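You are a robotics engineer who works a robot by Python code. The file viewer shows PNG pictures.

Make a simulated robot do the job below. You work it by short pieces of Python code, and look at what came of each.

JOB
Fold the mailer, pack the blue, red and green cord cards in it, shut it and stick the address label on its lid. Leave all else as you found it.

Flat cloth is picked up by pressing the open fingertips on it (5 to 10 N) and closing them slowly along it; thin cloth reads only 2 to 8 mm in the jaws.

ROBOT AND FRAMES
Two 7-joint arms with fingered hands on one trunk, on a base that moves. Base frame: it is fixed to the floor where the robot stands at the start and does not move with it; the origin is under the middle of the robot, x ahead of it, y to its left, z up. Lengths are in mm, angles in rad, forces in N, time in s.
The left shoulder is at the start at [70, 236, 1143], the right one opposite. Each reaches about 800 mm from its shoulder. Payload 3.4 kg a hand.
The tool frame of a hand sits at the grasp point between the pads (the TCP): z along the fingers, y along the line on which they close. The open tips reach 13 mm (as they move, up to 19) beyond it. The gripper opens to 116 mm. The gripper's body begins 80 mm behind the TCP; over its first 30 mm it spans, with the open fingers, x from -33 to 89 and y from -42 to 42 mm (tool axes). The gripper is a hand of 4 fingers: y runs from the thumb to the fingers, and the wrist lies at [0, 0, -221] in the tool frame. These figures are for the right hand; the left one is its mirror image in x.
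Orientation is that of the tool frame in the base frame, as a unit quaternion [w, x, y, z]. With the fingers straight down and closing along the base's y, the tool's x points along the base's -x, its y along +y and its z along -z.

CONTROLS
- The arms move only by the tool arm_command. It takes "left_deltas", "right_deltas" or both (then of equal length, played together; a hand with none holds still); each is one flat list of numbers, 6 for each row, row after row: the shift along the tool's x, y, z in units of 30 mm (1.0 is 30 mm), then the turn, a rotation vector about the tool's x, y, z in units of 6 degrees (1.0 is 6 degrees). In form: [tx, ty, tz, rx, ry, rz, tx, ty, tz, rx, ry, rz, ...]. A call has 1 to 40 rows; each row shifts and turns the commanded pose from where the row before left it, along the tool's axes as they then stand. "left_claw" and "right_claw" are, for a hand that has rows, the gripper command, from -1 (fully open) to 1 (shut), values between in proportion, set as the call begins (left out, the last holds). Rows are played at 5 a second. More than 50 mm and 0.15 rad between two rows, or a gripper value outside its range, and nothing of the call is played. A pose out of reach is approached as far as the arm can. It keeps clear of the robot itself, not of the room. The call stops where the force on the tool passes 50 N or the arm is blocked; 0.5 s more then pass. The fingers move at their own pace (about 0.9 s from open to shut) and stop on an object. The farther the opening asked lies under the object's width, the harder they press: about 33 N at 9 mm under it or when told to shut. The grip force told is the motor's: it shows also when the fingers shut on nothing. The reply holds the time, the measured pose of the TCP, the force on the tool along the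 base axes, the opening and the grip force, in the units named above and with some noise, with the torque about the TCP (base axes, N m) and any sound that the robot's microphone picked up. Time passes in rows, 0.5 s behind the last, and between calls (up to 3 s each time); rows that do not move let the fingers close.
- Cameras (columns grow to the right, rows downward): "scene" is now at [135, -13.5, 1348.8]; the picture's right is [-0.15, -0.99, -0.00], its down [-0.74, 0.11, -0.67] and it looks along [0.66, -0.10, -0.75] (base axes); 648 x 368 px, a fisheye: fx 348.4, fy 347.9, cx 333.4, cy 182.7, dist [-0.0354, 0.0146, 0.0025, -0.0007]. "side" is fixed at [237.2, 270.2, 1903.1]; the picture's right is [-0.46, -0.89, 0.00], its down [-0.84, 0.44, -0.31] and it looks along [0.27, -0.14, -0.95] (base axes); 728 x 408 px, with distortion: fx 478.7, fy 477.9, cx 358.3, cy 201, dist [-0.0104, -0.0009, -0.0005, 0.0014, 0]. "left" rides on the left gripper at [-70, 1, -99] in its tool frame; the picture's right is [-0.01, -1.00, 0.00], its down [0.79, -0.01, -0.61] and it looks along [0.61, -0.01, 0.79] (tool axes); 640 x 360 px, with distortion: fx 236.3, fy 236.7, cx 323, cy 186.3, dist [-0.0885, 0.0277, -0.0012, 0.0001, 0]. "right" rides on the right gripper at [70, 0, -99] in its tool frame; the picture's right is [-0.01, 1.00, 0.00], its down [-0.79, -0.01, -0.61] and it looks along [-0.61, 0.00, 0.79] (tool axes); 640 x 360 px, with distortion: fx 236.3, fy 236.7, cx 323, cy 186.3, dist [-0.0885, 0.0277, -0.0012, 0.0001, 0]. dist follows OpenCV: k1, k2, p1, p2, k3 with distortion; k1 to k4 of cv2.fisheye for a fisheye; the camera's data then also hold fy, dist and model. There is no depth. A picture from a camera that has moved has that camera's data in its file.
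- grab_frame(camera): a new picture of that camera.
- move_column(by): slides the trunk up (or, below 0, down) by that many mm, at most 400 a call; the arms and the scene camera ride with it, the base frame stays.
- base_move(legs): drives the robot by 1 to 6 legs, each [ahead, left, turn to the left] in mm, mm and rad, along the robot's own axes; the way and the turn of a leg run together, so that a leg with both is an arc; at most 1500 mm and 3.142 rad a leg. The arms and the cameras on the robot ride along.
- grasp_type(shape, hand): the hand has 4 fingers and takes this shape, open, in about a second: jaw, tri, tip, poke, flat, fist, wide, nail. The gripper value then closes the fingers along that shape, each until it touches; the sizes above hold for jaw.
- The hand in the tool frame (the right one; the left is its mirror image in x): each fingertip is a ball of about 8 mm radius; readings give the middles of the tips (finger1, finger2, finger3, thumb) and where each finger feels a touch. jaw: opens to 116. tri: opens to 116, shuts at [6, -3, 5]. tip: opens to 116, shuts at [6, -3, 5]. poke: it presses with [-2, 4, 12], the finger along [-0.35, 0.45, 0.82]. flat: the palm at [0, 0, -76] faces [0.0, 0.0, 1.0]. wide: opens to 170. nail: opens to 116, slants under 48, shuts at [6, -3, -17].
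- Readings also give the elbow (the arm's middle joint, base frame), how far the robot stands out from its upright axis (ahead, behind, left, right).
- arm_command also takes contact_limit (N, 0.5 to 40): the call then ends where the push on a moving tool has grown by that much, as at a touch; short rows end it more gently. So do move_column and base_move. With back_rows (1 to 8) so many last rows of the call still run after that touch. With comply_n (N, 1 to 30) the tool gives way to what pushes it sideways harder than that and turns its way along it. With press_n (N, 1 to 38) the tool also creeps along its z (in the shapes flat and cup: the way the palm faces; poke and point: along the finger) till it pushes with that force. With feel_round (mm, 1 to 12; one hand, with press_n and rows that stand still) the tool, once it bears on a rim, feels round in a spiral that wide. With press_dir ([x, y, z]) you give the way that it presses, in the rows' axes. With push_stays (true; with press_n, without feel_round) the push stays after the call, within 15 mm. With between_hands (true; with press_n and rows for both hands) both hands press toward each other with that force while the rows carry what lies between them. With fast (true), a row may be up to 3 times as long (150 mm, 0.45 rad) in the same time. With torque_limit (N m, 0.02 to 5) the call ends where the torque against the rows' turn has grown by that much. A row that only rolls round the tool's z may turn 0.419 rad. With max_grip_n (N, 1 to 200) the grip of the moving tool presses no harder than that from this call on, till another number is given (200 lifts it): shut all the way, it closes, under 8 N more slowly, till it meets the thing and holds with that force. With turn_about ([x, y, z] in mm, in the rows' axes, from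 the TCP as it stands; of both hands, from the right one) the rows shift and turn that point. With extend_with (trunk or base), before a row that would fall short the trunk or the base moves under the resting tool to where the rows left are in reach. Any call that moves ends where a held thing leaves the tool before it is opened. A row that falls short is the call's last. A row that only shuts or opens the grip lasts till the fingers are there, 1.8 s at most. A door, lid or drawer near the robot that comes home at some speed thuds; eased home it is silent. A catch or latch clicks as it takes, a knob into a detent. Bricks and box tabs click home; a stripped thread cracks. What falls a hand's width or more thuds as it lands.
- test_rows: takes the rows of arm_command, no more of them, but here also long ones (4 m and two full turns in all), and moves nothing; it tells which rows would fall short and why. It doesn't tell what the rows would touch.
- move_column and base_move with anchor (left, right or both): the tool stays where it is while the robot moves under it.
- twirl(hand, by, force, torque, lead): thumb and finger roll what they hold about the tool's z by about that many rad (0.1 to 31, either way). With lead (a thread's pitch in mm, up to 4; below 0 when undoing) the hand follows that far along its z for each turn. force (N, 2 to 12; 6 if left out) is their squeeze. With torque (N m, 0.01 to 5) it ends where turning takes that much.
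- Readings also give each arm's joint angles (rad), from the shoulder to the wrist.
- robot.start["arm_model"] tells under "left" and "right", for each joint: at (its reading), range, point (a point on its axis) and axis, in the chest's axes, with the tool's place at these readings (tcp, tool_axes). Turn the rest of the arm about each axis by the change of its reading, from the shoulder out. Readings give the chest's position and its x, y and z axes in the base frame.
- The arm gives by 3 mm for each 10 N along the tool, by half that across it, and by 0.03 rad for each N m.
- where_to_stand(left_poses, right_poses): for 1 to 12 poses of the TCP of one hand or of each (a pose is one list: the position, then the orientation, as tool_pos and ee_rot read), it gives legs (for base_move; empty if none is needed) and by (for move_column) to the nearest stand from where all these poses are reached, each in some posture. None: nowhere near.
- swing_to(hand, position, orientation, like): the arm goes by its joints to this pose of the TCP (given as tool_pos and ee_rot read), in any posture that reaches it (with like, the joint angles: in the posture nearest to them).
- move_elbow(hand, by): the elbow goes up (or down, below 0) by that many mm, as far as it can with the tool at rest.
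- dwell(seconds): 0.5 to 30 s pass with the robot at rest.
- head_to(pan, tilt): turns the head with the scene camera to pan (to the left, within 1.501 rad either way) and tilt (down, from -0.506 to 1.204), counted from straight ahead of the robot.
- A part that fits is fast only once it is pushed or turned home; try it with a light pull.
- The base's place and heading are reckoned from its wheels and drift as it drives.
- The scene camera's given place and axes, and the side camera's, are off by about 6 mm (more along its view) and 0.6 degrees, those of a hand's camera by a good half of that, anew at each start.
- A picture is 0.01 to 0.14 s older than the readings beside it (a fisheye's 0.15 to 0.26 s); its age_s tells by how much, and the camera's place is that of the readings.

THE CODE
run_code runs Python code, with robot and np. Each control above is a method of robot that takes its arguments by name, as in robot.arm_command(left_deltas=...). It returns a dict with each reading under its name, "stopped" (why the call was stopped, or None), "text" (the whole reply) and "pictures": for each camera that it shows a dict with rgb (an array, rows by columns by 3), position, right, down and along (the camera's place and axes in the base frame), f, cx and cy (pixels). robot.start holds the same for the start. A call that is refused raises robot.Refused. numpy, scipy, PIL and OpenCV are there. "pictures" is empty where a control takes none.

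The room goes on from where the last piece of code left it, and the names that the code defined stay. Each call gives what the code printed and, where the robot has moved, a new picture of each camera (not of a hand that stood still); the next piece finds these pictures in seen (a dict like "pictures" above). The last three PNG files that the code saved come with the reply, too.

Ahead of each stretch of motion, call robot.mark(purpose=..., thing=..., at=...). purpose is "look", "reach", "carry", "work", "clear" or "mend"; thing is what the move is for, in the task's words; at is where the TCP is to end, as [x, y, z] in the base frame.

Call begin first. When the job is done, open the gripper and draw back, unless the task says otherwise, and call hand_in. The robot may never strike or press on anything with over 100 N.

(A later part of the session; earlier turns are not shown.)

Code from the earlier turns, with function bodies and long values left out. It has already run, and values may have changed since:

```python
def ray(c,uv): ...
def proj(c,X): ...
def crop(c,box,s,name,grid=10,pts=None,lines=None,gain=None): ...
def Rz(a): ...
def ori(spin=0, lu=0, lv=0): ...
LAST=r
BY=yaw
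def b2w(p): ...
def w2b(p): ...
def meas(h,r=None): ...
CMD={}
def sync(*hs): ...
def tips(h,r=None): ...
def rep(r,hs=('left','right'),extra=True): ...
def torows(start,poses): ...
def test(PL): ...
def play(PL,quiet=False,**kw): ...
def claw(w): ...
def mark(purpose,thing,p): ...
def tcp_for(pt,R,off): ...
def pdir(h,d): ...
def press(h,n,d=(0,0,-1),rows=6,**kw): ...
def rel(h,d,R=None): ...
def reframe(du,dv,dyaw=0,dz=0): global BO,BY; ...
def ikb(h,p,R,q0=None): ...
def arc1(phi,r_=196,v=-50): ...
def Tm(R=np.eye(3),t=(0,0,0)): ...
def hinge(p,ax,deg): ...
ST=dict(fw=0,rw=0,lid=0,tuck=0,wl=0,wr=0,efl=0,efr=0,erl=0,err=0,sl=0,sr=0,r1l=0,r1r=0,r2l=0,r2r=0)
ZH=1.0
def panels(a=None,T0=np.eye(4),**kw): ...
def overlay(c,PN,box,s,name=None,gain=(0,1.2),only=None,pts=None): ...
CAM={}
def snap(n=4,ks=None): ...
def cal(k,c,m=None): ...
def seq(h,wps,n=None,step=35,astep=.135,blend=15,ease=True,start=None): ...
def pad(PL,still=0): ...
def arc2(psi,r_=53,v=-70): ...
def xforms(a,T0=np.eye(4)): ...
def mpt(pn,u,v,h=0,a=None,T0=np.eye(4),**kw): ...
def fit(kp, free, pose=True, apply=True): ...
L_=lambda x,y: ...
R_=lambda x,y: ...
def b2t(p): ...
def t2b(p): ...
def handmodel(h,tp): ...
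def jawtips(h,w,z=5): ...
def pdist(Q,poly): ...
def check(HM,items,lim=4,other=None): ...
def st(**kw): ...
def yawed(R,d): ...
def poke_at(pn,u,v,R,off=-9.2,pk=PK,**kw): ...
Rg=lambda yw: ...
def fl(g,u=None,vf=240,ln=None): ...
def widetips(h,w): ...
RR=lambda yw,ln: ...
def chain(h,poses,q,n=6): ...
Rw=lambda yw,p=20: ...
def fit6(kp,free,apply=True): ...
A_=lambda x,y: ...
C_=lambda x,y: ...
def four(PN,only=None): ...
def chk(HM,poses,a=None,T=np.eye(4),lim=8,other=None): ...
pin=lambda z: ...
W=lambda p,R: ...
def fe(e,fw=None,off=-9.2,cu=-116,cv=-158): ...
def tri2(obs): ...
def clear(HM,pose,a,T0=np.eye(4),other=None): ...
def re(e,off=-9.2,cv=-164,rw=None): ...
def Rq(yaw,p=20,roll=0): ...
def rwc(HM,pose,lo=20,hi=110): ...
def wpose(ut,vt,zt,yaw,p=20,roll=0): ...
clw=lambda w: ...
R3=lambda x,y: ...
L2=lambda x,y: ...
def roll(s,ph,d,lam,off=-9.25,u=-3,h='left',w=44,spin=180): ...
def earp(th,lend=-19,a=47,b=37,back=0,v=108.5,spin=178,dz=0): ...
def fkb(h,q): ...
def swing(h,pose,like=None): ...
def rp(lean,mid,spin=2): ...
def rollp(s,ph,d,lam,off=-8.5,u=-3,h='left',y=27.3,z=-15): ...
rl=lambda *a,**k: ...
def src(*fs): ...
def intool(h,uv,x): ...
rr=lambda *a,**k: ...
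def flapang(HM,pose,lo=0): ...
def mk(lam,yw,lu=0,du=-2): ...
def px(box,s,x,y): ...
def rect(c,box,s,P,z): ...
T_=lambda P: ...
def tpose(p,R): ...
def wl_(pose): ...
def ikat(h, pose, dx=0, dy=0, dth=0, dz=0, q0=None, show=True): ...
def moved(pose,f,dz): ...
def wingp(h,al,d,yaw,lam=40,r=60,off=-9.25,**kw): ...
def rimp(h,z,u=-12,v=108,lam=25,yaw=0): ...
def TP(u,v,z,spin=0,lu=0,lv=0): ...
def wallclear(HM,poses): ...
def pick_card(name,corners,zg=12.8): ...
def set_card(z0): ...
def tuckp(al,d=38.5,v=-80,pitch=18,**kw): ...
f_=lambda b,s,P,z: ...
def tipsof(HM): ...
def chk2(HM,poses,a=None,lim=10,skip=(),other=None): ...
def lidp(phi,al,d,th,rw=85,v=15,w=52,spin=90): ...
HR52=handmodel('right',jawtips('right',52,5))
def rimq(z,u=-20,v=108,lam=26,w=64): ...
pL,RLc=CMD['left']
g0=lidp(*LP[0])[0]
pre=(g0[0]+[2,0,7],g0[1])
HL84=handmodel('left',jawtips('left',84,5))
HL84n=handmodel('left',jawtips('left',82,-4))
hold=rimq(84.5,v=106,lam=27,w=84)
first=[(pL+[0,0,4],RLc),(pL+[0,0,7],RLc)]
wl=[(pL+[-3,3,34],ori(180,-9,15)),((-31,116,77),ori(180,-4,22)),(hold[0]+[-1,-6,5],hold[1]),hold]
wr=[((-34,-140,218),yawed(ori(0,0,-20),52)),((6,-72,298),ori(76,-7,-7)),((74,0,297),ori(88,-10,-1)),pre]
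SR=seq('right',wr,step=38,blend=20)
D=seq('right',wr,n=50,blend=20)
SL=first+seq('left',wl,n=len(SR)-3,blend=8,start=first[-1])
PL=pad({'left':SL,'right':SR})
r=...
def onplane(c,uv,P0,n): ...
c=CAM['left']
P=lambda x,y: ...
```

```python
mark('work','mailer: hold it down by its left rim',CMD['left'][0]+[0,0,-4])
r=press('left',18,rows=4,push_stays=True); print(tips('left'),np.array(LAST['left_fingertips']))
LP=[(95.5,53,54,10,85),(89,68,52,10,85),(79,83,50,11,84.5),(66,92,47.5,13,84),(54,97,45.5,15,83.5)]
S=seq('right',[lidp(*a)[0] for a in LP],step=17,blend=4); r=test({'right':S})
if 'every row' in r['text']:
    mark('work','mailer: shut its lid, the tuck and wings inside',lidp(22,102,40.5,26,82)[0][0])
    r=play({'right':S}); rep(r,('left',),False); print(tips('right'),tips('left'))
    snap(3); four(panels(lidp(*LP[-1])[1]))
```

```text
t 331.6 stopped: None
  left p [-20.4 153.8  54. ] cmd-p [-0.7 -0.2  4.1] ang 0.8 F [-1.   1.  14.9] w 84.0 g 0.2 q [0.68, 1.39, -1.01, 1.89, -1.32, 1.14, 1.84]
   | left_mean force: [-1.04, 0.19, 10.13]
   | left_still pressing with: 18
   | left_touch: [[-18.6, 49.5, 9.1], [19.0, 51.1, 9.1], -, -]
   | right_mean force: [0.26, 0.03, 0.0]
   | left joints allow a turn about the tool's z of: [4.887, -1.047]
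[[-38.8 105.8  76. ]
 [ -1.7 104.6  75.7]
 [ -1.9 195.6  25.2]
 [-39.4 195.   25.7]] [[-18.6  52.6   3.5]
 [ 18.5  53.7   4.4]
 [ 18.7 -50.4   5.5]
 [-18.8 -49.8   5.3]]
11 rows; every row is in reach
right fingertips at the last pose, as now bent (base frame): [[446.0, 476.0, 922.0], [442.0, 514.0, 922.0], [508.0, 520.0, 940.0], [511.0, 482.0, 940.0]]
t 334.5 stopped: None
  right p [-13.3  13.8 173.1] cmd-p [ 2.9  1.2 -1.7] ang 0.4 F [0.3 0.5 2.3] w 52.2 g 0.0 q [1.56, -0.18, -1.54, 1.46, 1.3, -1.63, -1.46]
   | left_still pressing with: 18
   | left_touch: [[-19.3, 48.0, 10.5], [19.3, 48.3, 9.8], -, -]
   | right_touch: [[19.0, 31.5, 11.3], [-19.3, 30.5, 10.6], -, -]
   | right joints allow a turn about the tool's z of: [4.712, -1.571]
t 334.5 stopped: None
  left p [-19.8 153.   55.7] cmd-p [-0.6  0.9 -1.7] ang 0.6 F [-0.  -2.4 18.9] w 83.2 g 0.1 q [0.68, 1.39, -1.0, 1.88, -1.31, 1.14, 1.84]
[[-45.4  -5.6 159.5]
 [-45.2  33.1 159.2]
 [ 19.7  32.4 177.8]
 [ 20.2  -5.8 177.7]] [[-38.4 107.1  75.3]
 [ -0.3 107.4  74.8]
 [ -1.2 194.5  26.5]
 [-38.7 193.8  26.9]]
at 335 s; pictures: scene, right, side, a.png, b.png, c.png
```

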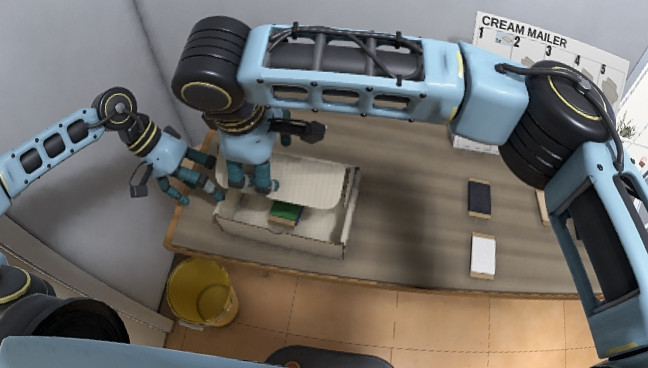

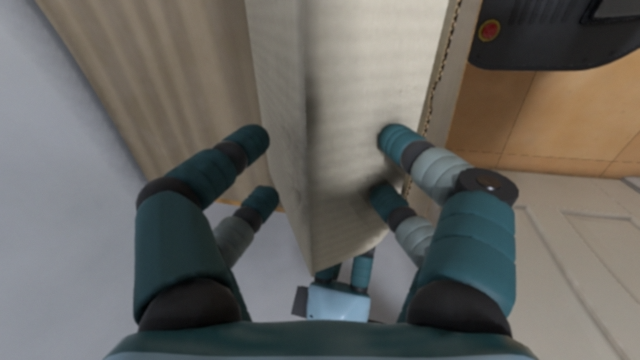

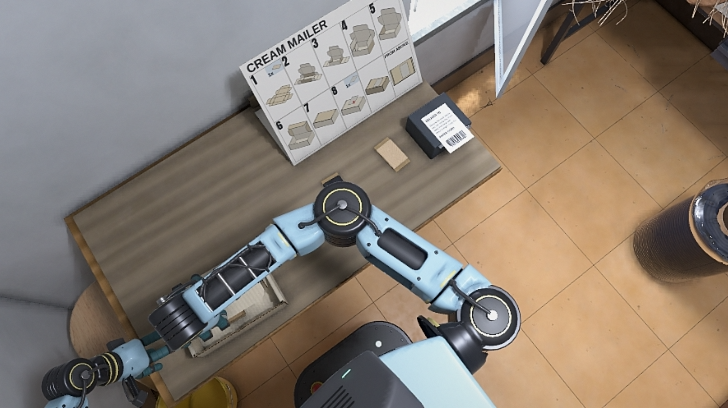

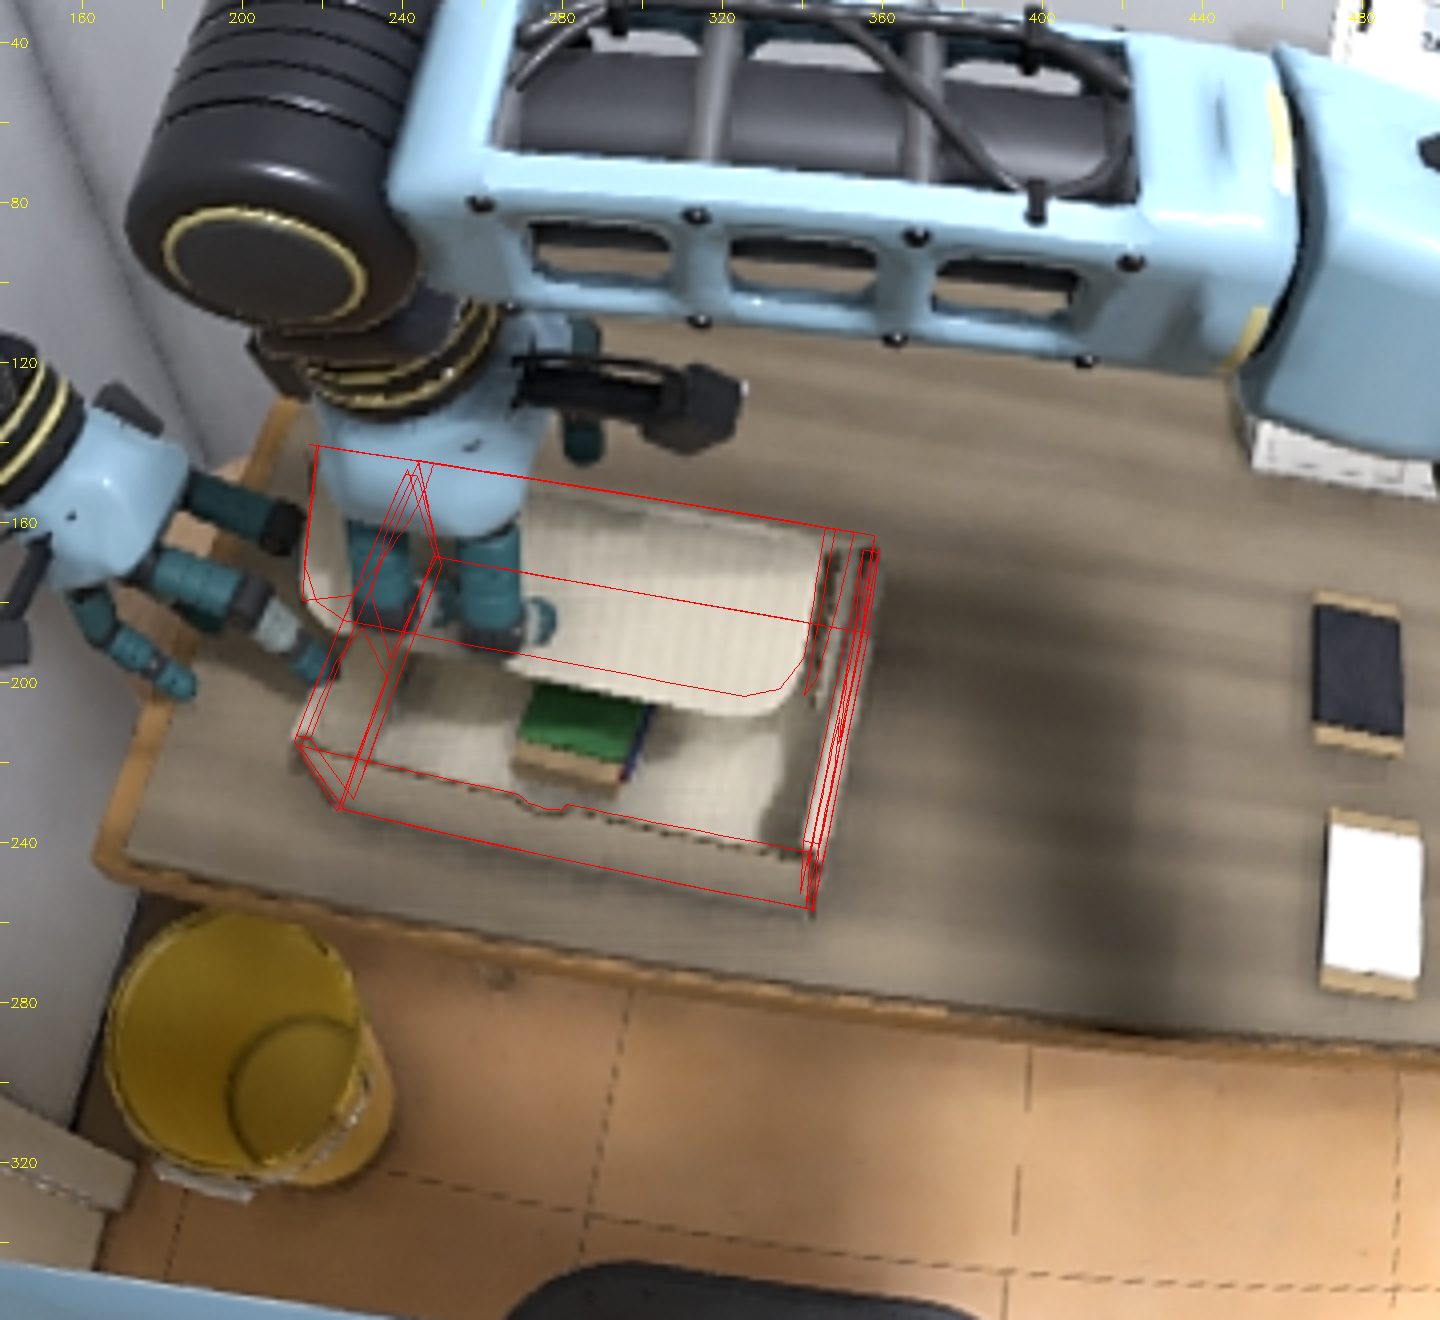

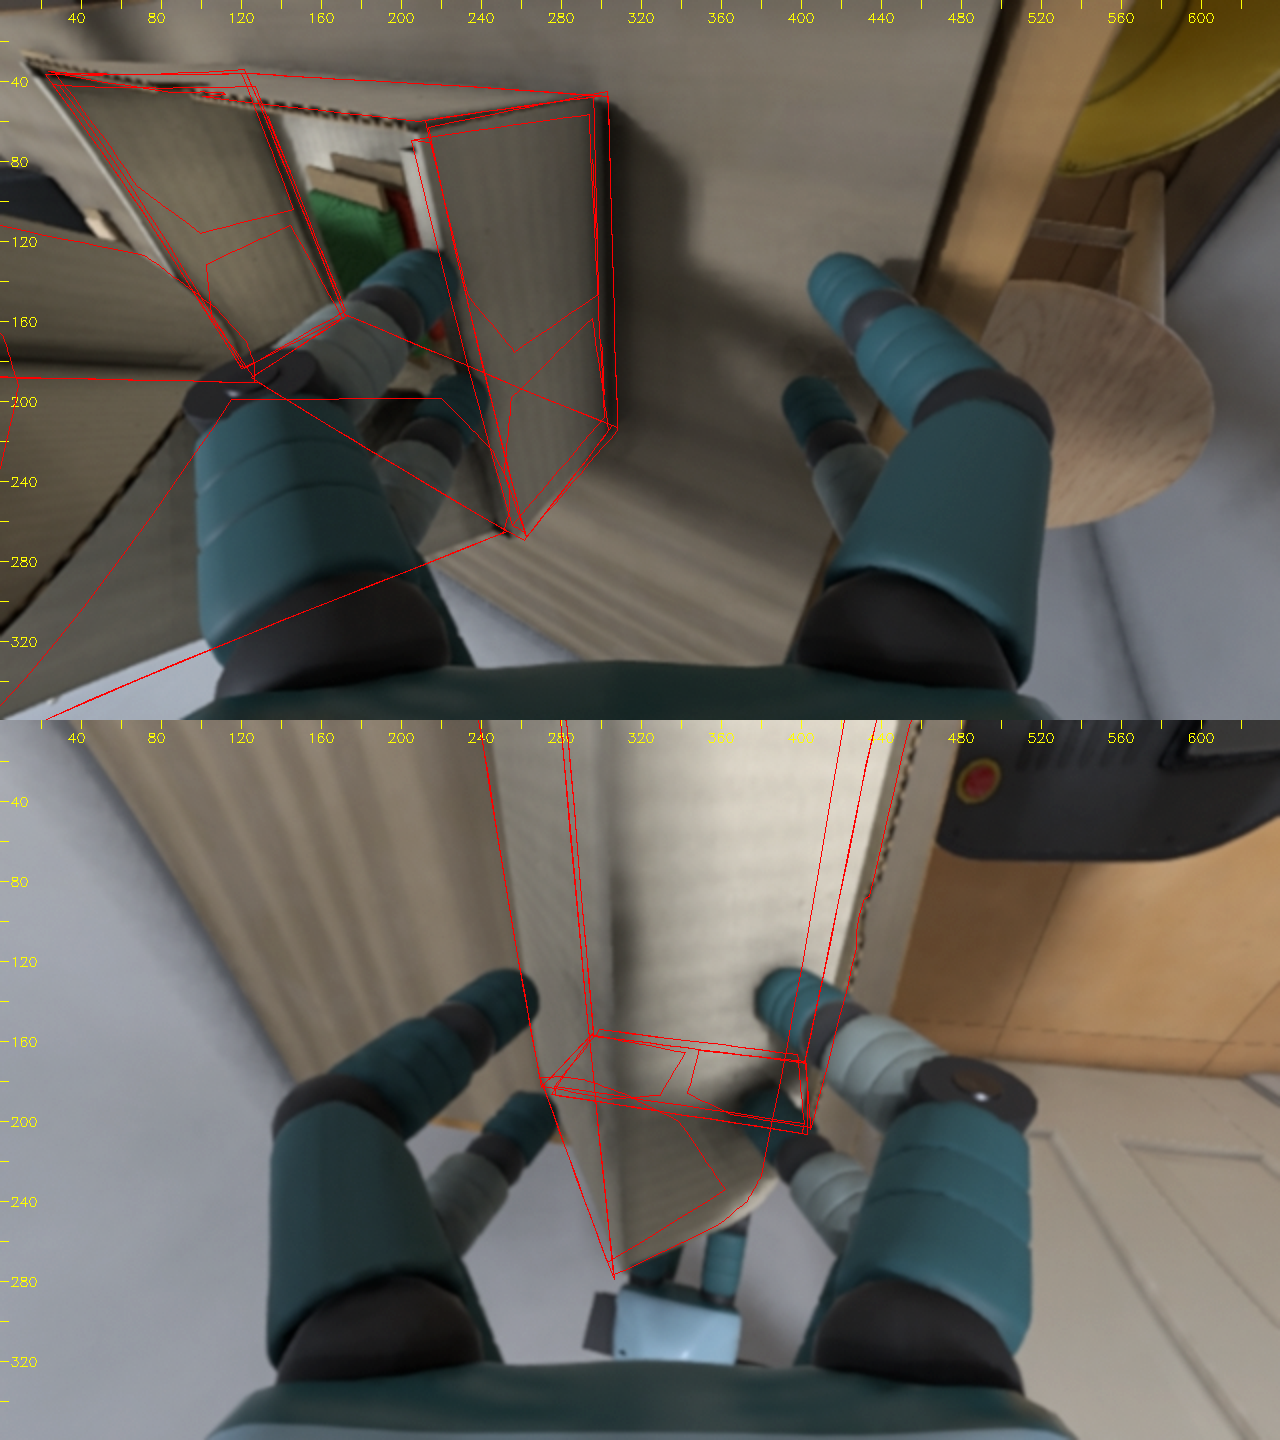

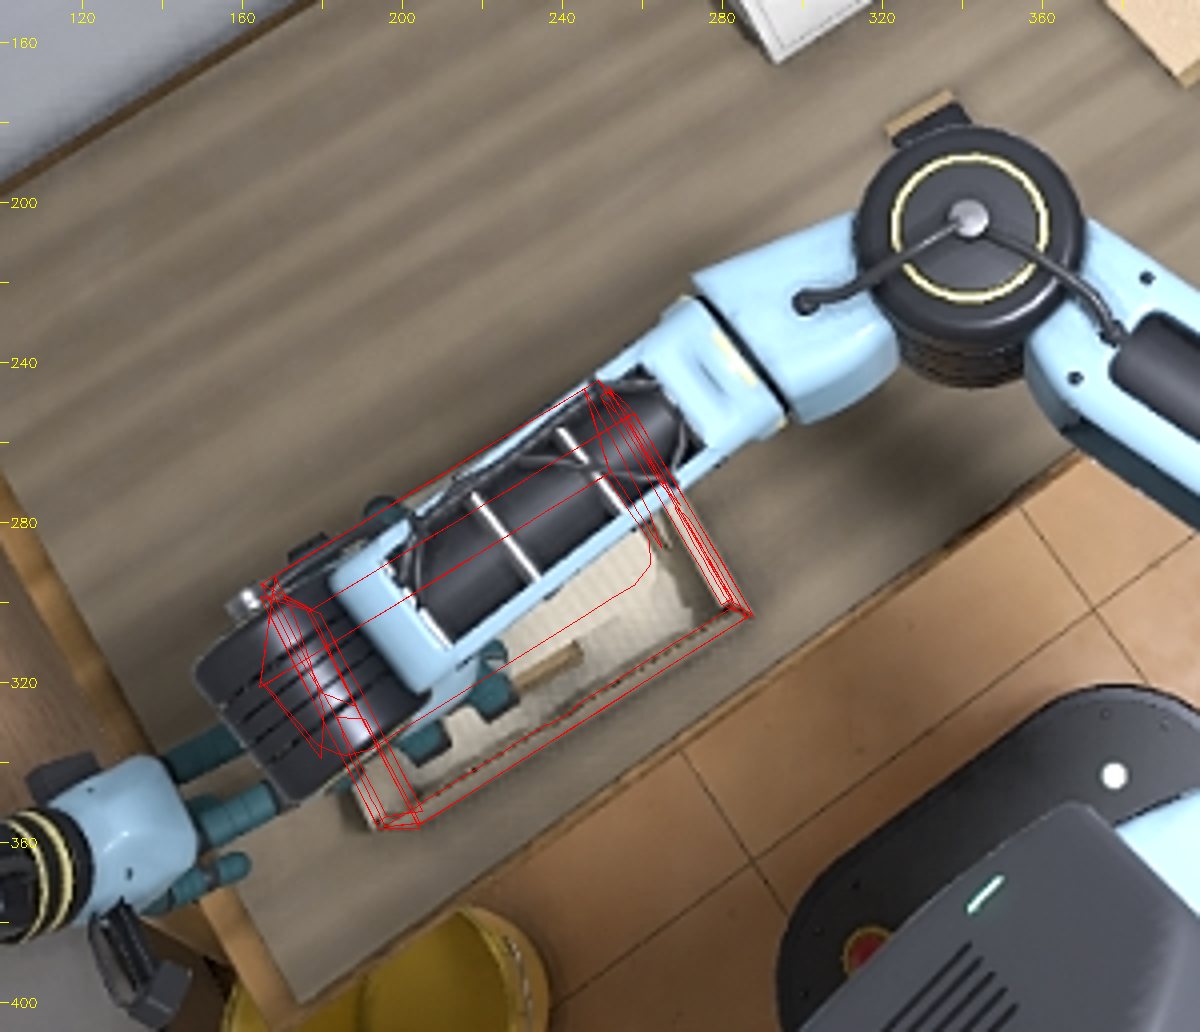

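```python
ST.update(lidp(*LP[-1])[1]); ST.update(wl=88)
kp=[A_(300,752)+('fw',-140.5,107.5),A_(812,858)+('fw',-140.5,-107.5),A_(814,915)+('base',-71.5,-110.5),
A_(840,548)+('lid',279.5,-98.5),A_(745,717)+('tuck',343,-77),A_(872,548)+('rw',140.5,-107.5),
C_(728,604)+('fw',-140.5,-107.5),C_(752,617)+('base',-71.5,-110.5),C_(377,828)+('fw',-140.5,107.5),
R_(626,1268)+('lid',279.5,98.5),L_(598,96)+('base',-71.5,110.5),L_(504,530)+('rw',140.5,98.5),L_(24,60)+('fw',-140.5,-107.5),L_(424,128)+('fw',-140.5,107.5)]
x=fit(kp,['fw','rw','lid','tuck'])
X=xforms(ST); Ti=np.linalg.inv(X['tuck']); Tl=np.linalg.inv(X['lid'])
for t in tips('right'): print((Ti@np.r_[t,1])[:3]-[279.5,0,ZH],(Tl@np.r_[t,1])[:3]-[279.5,0,ZH])
print('phi',180-ST['rw']-ST['lid'],mpt('tuck',343,0),mpt('fw',-140.5,50),CMD['right'][0]-meas('right')[0])
four(panels())
```

```text
pose [-1.8 -1.9 -1. ] {'fw': 88.2, 'rw': 82.2, 'lid': 46.3, 'tuck': 95.1} res [1.4 0.5 0.5 1.1 0.2 2.3 1.8 0.7 1.6 0.4 2.1 0.7 5.8 1.7]
[ 40.4  -4.5 -12.6] [ 9.  -4.5 41.4]
[ 41.   34.2 -12.7] [ 9.1 34.2 42. ]
[-18.8  34.7  18.5] [-16.7  34.7 -20.4]
[-19.6  -3.5  19.3] [-17.5  -3.5 -21.2]
phi 51.54618152601665 [-51.6   0.  134.5] [-73.6  50.   70. ] [ 2.9  1.3 -1.7]
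at 335 s; pictures: a.png, b.png, c.png
```

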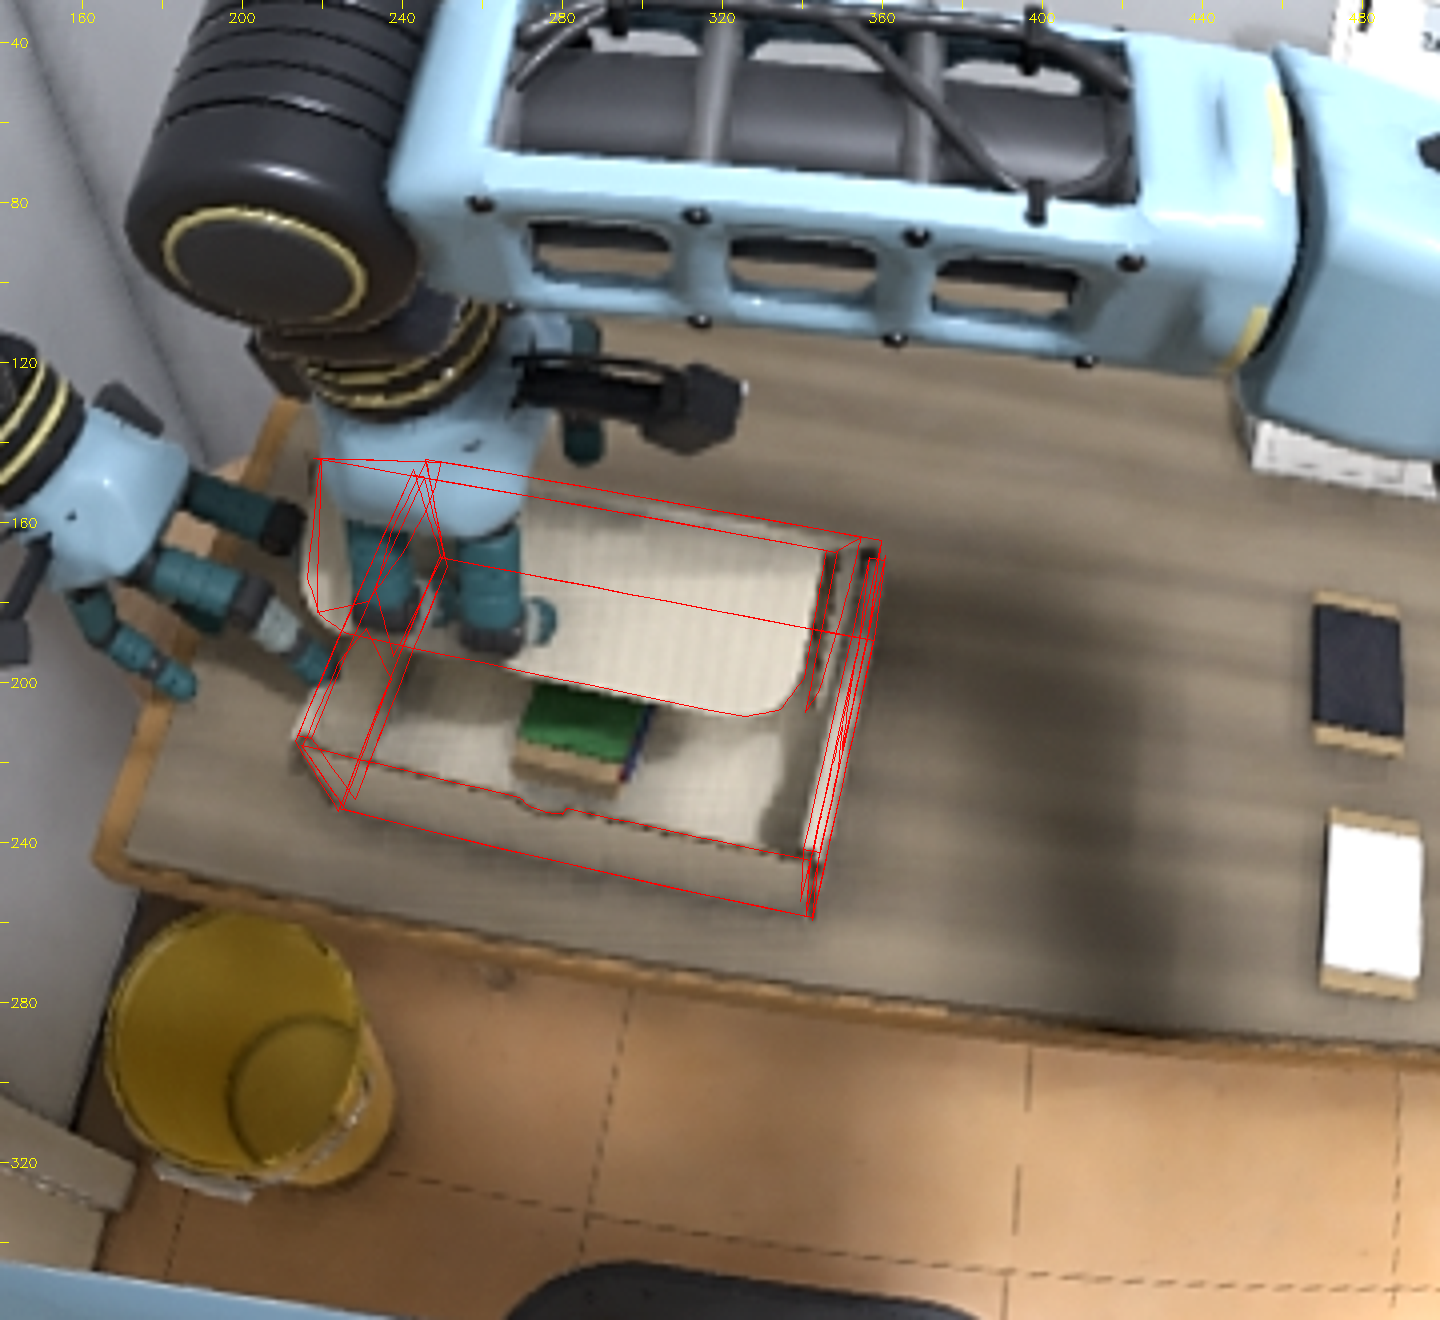

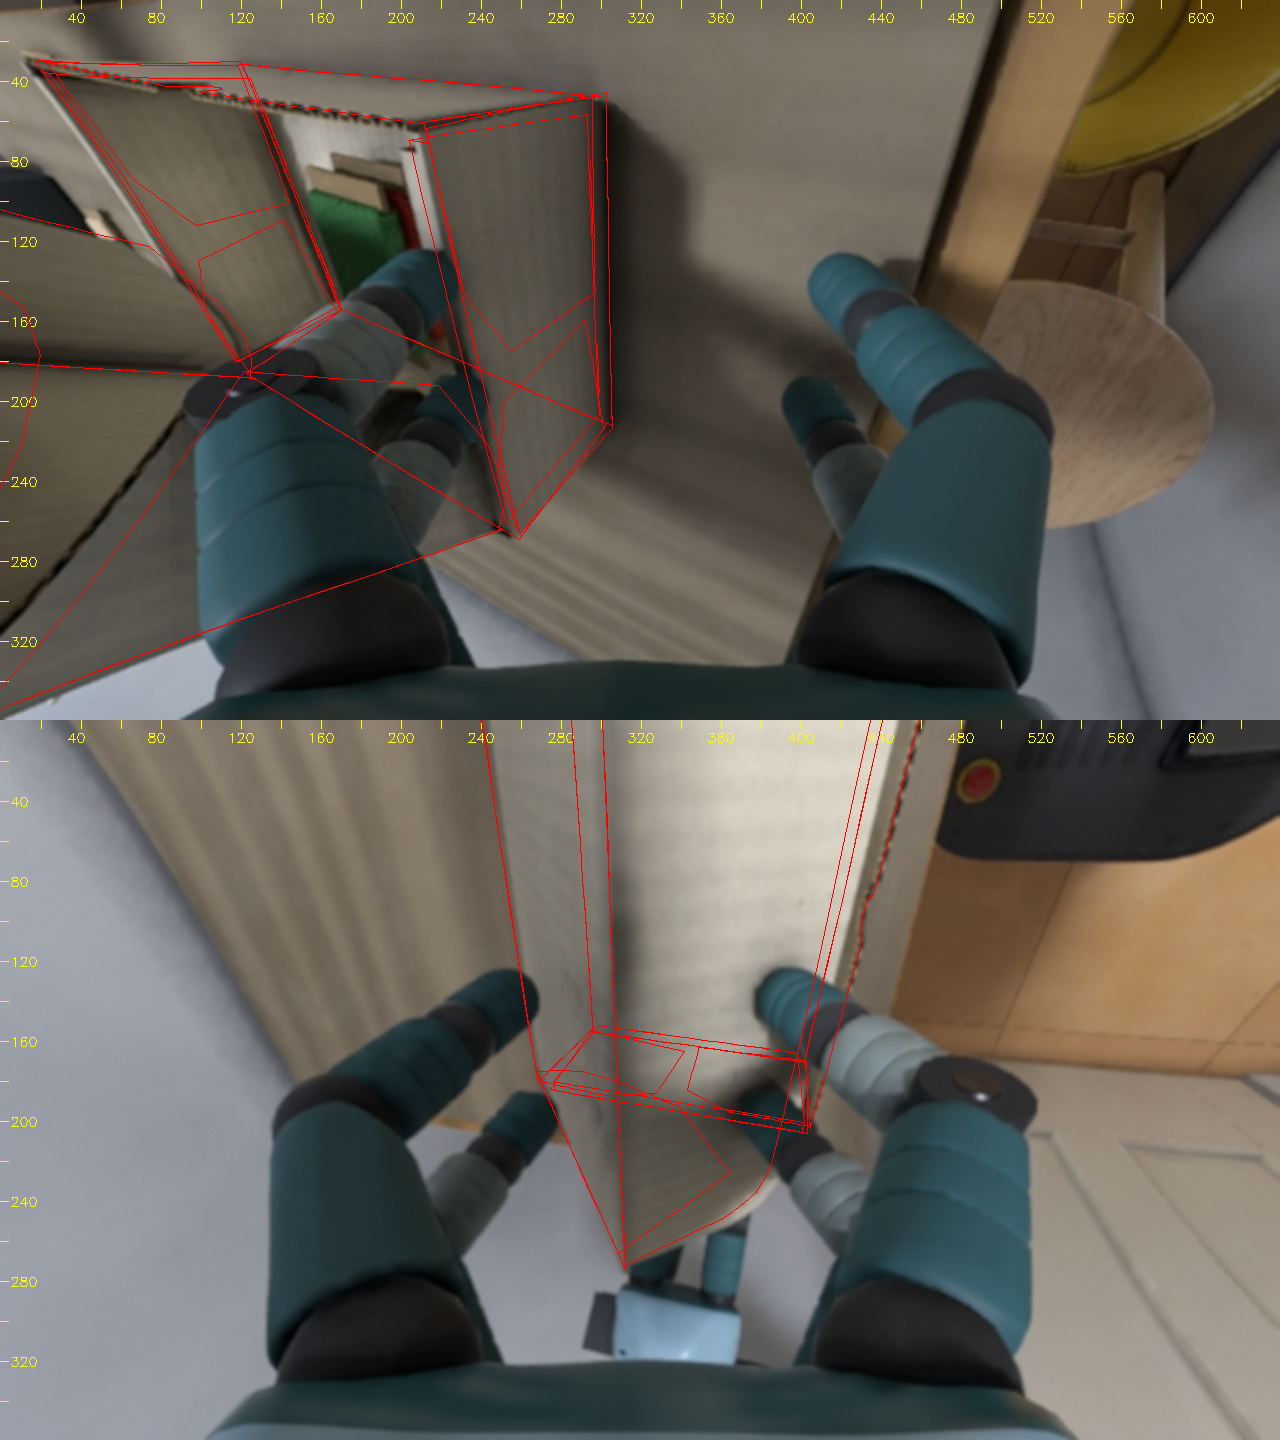

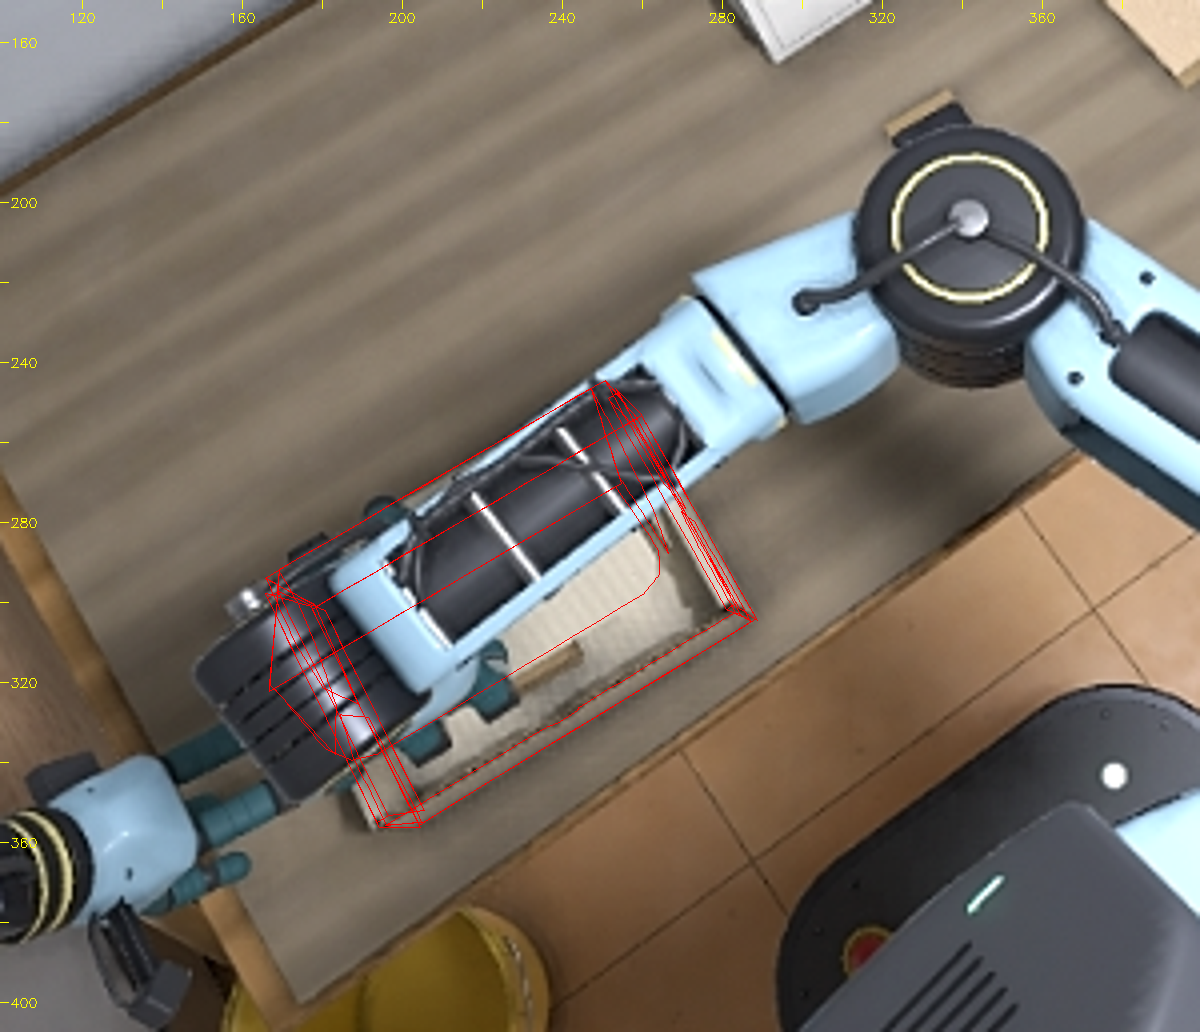

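```python
def lidp(phi,al,d,th,rw=82,v=15,w=52,spin=90,off=-12):
    a=st(rw=rw,lid=180-phi-rw,tuck=al); F=mpt('tuck',279.5+d,v,off,a); R=ori(spin,-th,0)
    y=(w/2+8)*np.sign((R.T@[-1,0,0])[1]); return (tcp_for(F,R,(0,y,4)),R),a,F
HR52=handmodel('right',jawtips('right',52,4))
LP2=[(51.5,95.1,40.7,15.5),(42,98,39.5,17),(33,101,38.3,19),(26,102,37.4,20.5),(20,102,37,22)]
for a in LP2:
    ps,A,F=lidp(*a); print(a,F,ps[0],'tuck tip',mpt('tuck',343,0,0,A)); chk2(HR52,[ps],a=A,lim=14)
print(meas('right')[0])
```

```text
(51.5, 95.1, 40.7, 15.5) [-43.2  15.  158.7] [-11.5  15.  171.7] tuck tip [-51.4   0.  134.3]
  f0t-tuck 3@0; f1t-tuck 3@0; f3t-lid 12@0; f2t-lid 12@0
(42, 98, 39.5, 17) [-54.2  15.  136.3] [-22.9  15.  150.1] tuck tip [-57.7   0.  109.7]
  f0t-tuck 3@0; f1t-tuck 3@0; f3t-lid 8@0; f2t-lid 8@0
(33, 101, 38.3, 19) [-60.9  15.  114. ] [-30.1  15.  128.9] tuck tip [-59.3   0.   86.2]
  f0t-tuck 3@0; f1t-tuck 3@0; f2t-lid 4@0; f3t-lid 4@0
(26, 102, 37.4, 20.5) [-64.5  15.   96.9] [-34.1  15.  112.5] tuck tip [-59.2   0.   68.6]
  f2t-lid 1@0; f3t-lid 1@0; f1t-tuck 3@0; f0t-tuck 3@0
(20, 102, 37, 22) [-66.5  15.   81.9] [-36.5  15.   98.3] tuck tip [-58.4   0.   54. ]
  f2t-lid -2@0; f3t-lid -2@0; f0t-tuck 3@0; f1t-tuck 3@0; f1t-fw 5@0; f0t-fw 6@0; f2m-lid 13@0; f3m-lid 13@0
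[-11.8  15.5 173.1]
at 335 s; pictures: none, as the robot has not moved
```

```python
LP2=[(42,98,39.5,17),(33,101,38.3,19),(26,102,37.4,21),(20.5,102,37,23)]
off=np.array([2.6,1.3,-1.2])
S=seq('right',[(lidp(*a)[0][0]+off,lidp(*a)[0][1]) for a in LP2],step=13,blend=4); r=test({'right':S})
if 'every row' in r['text']:
    r=play({'right':S}); rep(r,('left',),False); print(tips('right'),tips('left'))
    snap(3); four(panels(lidp(*LP2[-1])[1]))
```

```text
8 rows; every row is in reach
right fingertips at the last pose, as now bent (base frame): [[423.0, 475.0, 845.0], [420.0, 512.0, 845.0], [482.0, 517.0, 872.0], [485.0, 479.0, 872.0]]
t 336.7 stopped: None
  right p [-37.6  15.2 100.4] cmd-p [ 3.5  1.1 -1.4] ang 0.2 F [-3.4 -0.7  2.2] w 52.9 g 0.1 q [1.51, -0.23, -1.75, 1.58, 1.13, -1.54, -1.22]
   | left_still pressing with: 18
   | left_touch: [[-18.5, 48.5, 9.7], [18.8, 47.8, 10.3], -, -]
   | right_touch: [[18.5, 29.7, 9.1], [-19.0, 30.0, 9.6], [-19.0, -28.8, 10.1], [19.3, -29.1, 9.9]]
   | right joints allow a turn about the tool's z of: [4.014, -1.745]
t 336.7 stopped: None
  left p [-20.6 154.8  55.8] cmd-p [-0.8  0.6 -1.8] ang 0.5 F [ 1.2 -0.9 17.7] w 83.0 g 0.1 q [0.69, 1.39, -1.0, 1.89, -1.31, 1.15, 1.85]
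[[-68.3  -3.   82.3]
 [-68.3  34.1  82.2]
 [ -5.7  34.  109.9]
 [ -5.1  -4.2 109.9]] [[-38.3 108.6  75.4]
 [ -0.2 109.6  74.7]
 [ -2.9 196.7  26.6]
 [-40.3 195.4  27.1]]
at 337 s; pictures: scene, right, side, a.png, b.png, c.png
```

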